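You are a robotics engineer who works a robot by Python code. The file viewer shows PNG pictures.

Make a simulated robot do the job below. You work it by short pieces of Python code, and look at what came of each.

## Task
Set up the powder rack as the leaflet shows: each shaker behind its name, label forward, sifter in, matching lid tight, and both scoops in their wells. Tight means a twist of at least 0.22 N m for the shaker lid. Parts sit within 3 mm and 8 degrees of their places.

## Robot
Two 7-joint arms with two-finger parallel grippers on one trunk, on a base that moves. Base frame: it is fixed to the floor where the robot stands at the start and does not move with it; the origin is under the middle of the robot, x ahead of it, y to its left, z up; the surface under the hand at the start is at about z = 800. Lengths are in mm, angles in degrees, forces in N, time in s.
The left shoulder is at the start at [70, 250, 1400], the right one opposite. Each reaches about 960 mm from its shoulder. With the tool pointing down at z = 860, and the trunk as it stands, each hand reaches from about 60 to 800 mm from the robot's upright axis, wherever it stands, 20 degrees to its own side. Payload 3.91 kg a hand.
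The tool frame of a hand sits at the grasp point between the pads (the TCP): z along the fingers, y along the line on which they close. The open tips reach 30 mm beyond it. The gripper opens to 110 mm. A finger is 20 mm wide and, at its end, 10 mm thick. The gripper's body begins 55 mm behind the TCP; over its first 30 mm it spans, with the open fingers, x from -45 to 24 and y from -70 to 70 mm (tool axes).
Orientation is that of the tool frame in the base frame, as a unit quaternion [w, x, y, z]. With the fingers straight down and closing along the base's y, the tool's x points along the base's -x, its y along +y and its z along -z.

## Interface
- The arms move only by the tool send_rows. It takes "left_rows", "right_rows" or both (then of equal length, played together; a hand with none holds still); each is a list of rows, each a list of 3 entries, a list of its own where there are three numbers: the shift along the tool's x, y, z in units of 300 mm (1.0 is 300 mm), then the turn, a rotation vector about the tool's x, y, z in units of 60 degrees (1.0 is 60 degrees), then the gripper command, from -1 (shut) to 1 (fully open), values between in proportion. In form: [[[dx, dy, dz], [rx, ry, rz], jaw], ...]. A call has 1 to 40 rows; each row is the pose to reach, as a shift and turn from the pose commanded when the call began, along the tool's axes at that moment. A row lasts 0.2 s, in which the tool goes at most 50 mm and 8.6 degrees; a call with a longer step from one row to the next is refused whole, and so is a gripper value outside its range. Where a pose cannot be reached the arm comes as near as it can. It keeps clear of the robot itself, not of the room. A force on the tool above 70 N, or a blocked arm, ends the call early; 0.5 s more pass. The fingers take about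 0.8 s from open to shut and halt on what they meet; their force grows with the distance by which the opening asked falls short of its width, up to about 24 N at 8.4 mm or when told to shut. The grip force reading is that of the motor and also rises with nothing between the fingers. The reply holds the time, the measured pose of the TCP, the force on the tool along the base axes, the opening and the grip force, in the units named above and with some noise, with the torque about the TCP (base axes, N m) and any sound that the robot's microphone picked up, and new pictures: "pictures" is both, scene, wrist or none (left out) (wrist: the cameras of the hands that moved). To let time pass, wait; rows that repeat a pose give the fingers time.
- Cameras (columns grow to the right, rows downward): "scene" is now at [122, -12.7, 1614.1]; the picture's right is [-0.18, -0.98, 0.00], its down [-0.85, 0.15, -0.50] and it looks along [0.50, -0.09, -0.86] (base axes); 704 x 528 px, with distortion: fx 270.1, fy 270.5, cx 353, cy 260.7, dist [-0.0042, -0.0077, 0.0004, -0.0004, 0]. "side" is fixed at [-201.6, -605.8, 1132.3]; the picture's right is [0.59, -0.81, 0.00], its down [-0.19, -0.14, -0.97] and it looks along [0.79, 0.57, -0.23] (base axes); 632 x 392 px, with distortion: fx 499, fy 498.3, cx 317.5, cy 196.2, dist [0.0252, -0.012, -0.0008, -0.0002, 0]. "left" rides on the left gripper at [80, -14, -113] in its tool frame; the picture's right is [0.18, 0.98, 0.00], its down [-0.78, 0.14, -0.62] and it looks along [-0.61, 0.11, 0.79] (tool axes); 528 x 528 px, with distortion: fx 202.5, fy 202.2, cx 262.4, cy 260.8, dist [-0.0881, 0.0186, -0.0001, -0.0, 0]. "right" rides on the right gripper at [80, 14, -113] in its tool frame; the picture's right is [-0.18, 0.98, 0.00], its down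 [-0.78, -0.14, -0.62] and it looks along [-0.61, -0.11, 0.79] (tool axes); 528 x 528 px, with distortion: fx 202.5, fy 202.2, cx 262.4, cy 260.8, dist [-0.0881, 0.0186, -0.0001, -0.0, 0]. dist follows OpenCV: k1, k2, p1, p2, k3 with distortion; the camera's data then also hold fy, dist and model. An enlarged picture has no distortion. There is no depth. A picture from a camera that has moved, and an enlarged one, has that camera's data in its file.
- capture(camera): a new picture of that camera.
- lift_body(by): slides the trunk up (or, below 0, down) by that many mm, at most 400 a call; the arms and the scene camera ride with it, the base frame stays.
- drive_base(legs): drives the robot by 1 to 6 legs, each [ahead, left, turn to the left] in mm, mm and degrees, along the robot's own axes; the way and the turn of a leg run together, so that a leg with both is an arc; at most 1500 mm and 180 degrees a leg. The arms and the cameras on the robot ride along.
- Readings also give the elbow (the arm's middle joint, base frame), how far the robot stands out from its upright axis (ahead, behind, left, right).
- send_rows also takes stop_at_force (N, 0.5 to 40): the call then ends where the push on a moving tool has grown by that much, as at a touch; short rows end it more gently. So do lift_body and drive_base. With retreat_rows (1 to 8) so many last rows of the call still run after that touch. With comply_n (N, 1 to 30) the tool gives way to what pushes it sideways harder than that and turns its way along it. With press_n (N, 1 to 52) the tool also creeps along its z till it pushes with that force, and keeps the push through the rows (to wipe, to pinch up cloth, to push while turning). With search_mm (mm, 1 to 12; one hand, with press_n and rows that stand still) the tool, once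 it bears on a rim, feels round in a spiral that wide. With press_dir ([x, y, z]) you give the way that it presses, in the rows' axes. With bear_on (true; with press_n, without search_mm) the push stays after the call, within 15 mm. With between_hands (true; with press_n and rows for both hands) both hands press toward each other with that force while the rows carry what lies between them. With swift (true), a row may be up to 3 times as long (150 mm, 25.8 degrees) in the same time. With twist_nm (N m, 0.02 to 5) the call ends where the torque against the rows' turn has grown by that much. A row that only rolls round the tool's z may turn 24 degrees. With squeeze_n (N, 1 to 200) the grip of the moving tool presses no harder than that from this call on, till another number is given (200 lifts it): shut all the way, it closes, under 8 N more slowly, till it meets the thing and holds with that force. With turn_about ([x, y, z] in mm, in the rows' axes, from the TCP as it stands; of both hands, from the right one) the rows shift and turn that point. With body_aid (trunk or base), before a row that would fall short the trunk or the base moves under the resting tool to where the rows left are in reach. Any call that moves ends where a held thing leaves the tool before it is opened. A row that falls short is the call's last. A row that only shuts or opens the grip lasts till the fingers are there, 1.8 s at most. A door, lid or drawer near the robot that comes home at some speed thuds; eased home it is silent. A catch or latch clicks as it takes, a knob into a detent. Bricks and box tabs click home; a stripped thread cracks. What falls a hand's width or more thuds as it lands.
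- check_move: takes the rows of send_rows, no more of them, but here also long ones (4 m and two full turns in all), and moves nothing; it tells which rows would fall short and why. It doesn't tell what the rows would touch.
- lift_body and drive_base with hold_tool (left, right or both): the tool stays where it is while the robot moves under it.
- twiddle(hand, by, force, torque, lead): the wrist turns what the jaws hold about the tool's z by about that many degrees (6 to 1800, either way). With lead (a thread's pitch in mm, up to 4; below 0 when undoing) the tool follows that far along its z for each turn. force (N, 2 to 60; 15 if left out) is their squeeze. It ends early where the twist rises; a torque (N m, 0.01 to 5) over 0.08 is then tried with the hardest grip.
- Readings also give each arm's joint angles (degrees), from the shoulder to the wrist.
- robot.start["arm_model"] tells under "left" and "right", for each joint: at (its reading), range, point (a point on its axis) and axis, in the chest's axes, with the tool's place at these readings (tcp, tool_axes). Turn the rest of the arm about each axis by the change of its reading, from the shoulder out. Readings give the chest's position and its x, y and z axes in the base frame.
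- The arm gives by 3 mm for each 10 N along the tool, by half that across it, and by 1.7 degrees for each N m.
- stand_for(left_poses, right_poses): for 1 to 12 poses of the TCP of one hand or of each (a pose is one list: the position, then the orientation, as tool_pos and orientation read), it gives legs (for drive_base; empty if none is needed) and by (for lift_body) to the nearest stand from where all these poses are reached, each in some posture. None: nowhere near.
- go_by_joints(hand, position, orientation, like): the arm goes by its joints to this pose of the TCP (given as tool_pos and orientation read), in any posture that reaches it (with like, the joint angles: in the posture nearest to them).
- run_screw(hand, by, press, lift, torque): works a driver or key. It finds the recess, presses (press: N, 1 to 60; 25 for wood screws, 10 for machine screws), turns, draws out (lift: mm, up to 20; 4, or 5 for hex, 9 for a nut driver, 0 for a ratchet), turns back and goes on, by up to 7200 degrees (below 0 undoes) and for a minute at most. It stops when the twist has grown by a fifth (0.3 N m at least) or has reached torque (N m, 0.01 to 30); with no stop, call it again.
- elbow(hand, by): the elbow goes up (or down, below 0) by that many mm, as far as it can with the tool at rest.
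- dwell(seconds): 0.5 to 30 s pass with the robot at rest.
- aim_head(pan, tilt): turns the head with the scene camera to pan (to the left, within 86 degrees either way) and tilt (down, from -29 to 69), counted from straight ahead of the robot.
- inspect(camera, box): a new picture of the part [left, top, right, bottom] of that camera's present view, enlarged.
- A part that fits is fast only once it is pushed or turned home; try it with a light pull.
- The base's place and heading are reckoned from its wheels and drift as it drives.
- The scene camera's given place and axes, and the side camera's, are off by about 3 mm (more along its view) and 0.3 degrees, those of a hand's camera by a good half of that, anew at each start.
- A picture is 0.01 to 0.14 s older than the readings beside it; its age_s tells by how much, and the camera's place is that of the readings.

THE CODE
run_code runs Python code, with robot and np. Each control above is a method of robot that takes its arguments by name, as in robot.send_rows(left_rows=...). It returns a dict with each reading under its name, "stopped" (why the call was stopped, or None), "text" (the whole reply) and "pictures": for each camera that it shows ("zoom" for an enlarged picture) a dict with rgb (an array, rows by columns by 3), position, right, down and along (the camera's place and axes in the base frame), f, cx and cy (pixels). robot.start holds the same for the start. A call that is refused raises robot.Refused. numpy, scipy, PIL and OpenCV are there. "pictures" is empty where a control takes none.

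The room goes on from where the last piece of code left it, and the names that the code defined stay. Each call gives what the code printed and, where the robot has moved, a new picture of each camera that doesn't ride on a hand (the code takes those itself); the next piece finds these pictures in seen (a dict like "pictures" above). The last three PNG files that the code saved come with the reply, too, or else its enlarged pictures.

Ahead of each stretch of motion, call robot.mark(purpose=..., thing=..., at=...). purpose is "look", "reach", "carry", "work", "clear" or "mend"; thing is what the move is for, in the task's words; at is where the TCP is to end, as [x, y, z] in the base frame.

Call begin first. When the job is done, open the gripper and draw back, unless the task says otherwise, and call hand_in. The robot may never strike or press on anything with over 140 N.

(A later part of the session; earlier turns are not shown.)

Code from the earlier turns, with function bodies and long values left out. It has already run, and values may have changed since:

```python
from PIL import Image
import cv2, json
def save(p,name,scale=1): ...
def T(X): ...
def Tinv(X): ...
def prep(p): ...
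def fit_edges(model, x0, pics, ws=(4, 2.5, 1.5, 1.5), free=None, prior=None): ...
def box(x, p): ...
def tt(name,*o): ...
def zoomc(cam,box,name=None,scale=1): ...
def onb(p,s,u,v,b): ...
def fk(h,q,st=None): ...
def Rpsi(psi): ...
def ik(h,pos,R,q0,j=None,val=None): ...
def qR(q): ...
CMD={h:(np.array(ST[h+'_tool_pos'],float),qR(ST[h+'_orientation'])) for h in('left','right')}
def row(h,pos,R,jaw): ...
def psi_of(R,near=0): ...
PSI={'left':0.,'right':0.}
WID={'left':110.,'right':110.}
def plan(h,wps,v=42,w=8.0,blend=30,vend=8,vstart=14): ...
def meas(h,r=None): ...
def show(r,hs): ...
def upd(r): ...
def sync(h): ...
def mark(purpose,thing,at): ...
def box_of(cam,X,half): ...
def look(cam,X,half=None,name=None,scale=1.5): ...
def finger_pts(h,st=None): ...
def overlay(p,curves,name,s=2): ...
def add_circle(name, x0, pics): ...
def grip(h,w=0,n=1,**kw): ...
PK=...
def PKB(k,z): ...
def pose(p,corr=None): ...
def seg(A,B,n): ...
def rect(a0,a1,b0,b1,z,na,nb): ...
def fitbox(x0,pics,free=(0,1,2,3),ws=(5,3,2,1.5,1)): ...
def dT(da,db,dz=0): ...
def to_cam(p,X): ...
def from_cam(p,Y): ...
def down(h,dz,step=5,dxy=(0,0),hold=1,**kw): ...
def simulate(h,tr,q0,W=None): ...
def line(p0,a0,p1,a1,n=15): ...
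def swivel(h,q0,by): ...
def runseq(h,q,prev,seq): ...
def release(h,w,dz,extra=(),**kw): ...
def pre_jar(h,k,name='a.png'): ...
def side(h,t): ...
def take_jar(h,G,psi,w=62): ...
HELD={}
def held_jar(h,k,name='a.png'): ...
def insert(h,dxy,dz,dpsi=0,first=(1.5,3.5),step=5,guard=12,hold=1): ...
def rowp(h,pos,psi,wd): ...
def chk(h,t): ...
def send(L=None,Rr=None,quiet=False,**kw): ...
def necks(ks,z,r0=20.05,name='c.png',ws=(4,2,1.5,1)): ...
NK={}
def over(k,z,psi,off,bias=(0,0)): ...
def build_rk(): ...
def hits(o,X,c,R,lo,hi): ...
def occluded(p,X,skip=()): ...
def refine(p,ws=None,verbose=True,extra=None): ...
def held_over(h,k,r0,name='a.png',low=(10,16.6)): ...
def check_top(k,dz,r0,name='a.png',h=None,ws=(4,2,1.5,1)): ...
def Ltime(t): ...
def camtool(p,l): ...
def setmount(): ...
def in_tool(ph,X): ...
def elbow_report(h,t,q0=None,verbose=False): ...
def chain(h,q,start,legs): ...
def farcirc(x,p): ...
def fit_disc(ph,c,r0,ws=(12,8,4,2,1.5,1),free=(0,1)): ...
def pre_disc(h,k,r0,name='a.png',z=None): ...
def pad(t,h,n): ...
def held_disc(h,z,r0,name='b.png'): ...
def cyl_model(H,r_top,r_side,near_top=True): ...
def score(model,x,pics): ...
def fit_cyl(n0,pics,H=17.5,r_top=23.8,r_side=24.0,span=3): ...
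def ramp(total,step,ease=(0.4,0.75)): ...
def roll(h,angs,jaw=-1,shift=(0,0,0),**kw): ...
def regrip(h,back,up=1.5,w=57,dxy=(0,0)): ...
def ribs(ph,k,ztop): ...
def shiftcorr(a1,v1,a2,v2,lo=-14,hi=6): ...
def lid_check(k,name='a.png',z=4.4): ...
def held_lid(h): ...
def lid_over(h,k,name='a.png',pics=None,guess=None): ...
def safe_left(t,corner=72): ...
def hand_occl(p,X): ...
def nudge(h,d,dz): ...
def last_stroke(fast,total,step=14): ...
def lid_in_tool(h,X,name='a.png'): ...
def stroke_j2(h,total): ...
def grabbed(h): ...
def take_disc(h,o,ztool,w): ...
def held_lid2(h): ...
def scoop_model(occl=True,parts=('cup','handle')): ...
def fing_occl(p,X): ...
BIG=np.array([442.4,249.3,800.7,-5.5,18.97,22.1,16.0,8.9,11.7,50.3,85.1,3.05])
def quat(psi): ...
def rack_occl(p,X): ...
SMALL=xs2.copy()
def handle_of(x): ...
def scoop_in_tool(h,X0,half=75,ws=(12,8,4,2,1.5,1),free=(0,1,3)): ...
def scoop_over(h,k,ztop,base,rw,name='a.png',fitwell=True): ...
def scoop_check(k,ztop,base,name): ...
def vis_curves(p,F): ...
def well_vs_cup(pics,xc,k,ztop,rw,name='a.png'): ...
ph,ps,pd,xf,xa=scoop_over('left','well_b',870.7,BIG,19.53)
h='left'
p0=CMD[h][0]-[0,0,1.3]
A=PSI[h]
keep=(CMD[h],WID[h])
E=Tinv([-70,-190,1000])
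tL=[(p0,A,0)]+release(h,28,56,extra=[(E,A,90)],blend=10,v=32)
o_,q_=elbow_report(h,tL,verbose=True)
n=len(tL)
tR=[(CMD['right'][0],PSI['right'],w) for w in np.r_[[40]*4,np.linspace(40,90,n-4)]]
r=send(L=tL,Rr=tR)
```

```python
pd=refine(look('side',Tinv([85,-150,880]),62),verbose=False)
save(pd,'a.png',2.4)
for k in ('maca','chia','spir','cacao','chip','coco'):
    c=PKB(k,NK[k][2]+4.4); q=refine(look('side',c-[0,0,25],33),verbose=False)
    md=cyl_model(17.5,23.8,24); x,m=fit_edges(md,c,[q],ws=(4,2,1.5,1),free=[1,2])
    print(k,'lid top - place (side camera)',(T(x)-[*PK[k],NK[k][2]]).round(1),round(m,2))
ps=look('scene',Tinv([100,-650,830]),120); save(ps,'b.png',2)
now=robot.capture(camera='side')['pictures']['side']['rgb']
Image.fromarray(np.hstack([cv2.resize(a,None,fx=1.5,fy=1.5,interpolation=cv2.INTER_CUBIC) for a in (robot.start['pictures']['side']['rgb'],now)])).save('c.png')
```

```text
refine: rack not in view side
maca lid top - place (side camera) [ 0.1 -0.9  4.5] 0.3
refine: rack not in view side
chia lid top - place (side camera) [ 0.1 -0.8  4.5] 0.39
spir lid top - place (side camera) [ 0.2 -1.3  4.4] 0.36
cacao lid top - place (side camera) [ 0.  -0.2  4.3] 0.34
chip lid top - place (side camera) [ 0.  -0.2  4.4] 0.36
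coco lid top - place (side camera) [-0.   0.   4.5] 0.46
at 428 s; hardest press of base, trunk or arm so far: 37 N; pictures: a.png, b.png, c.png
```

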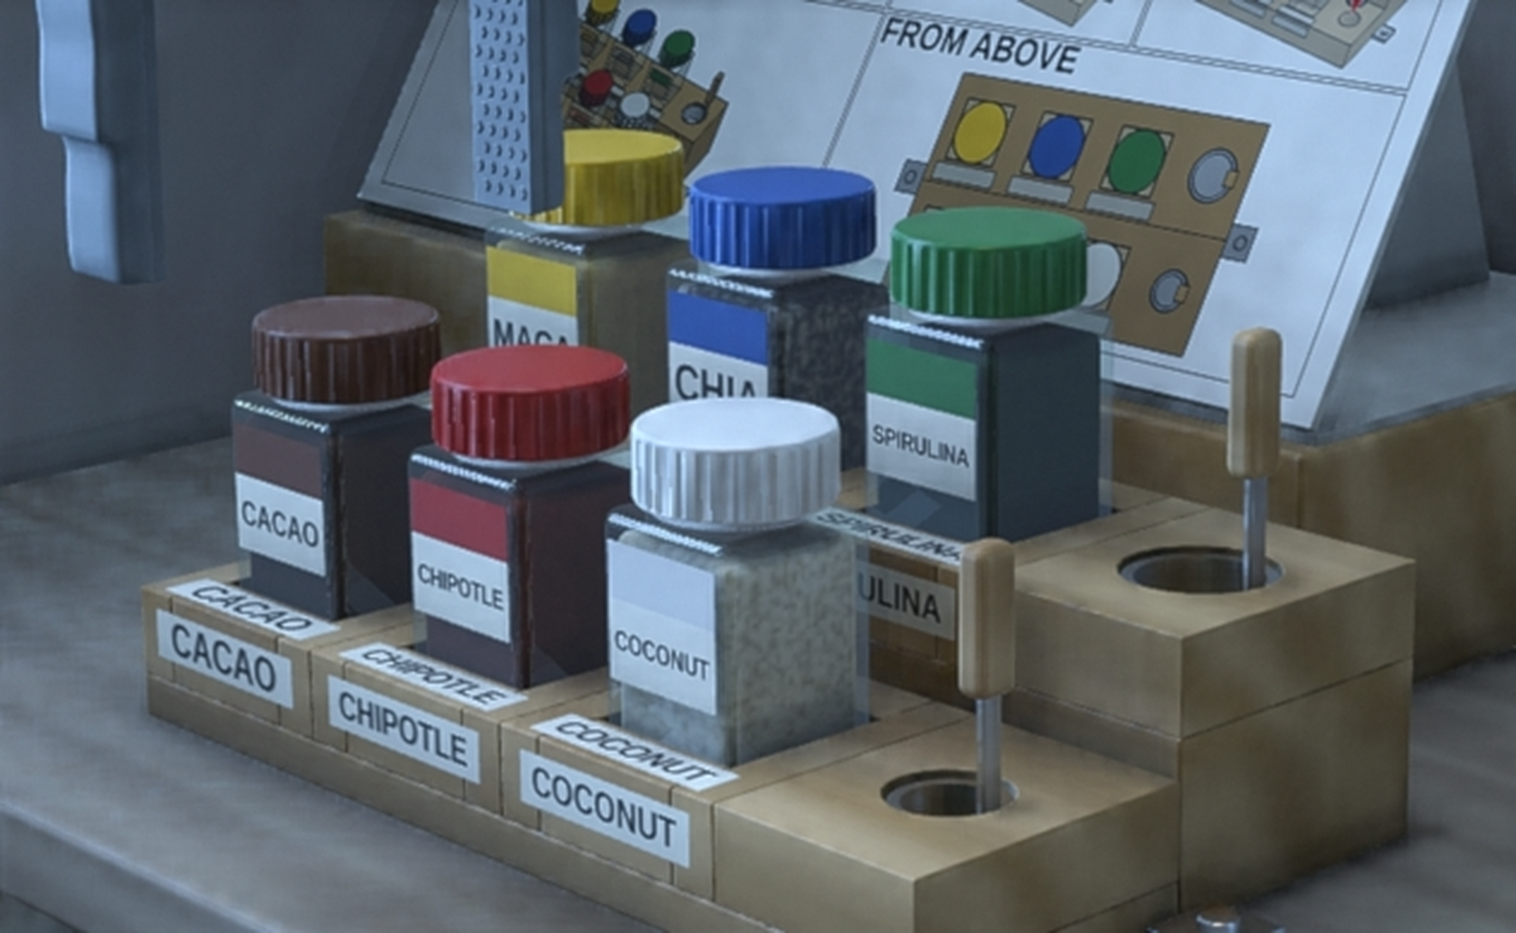

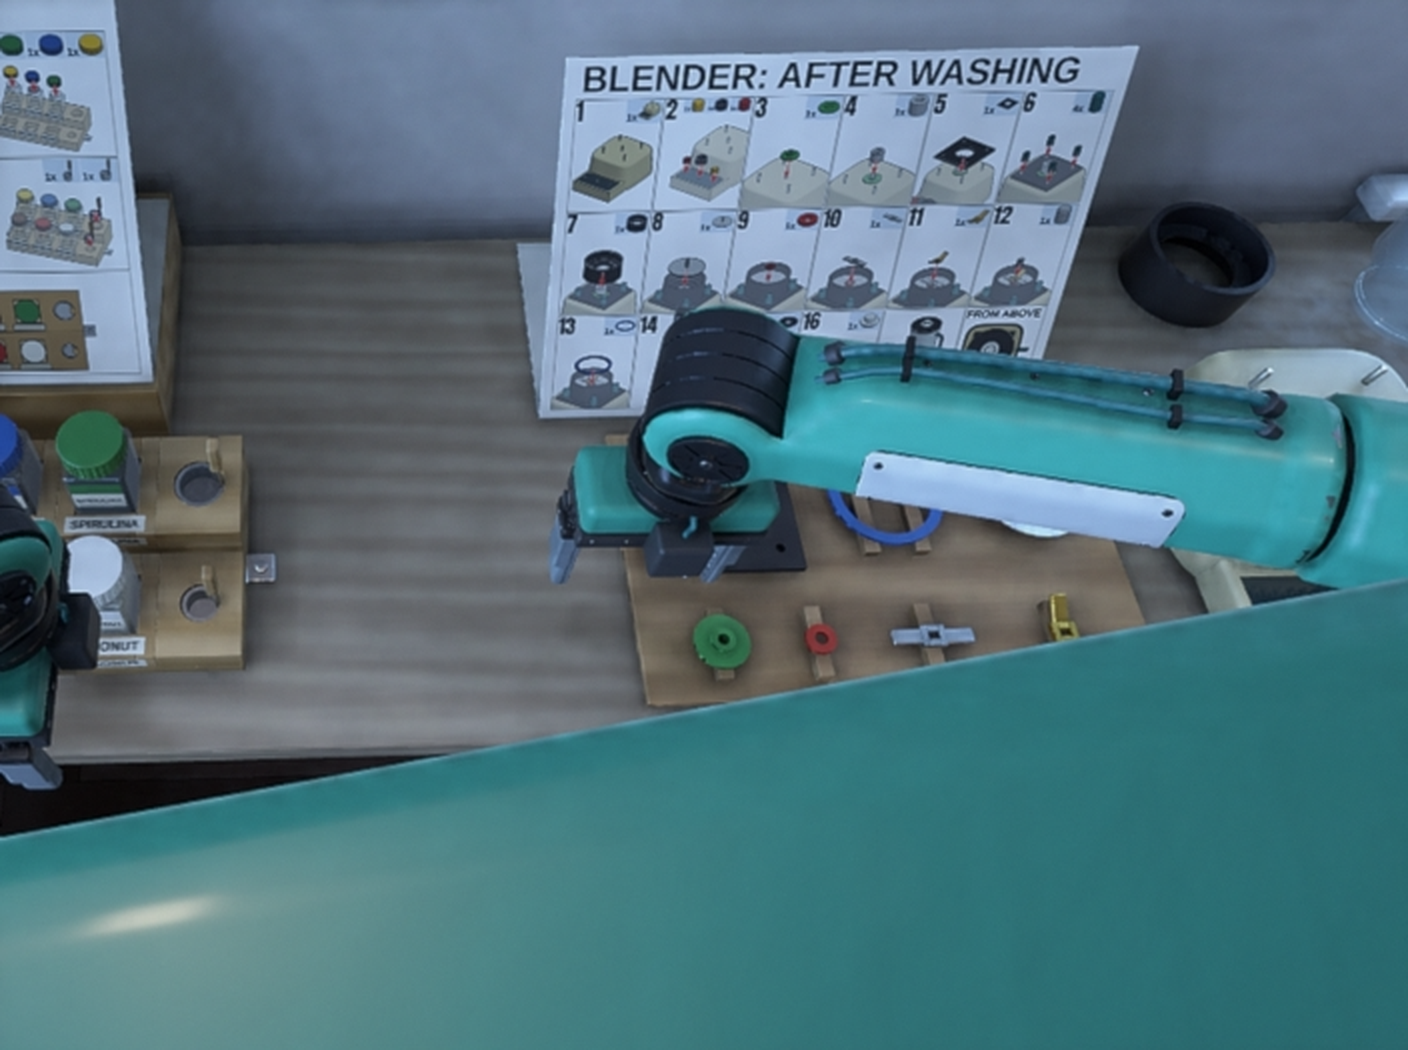

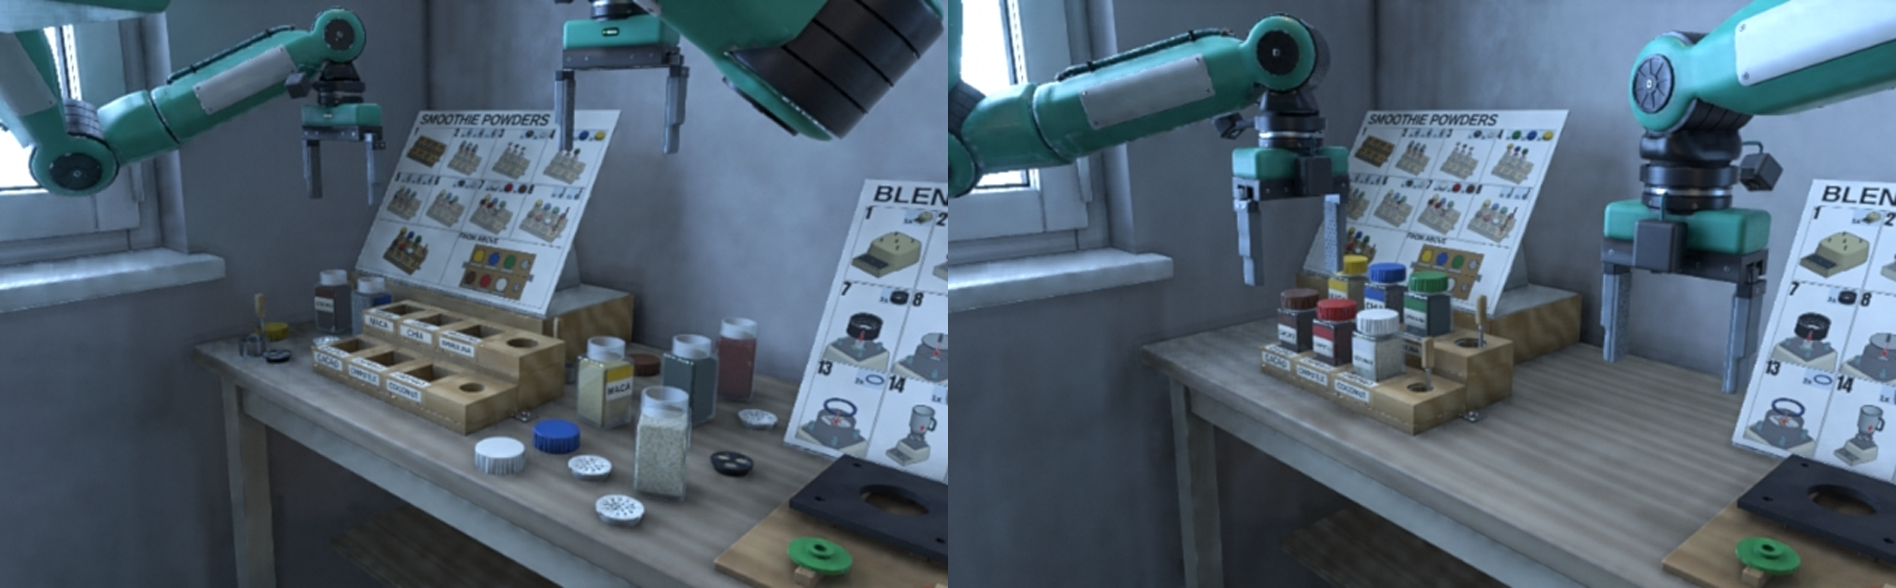

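Request:
hand_in()

```text
Handed in.
```

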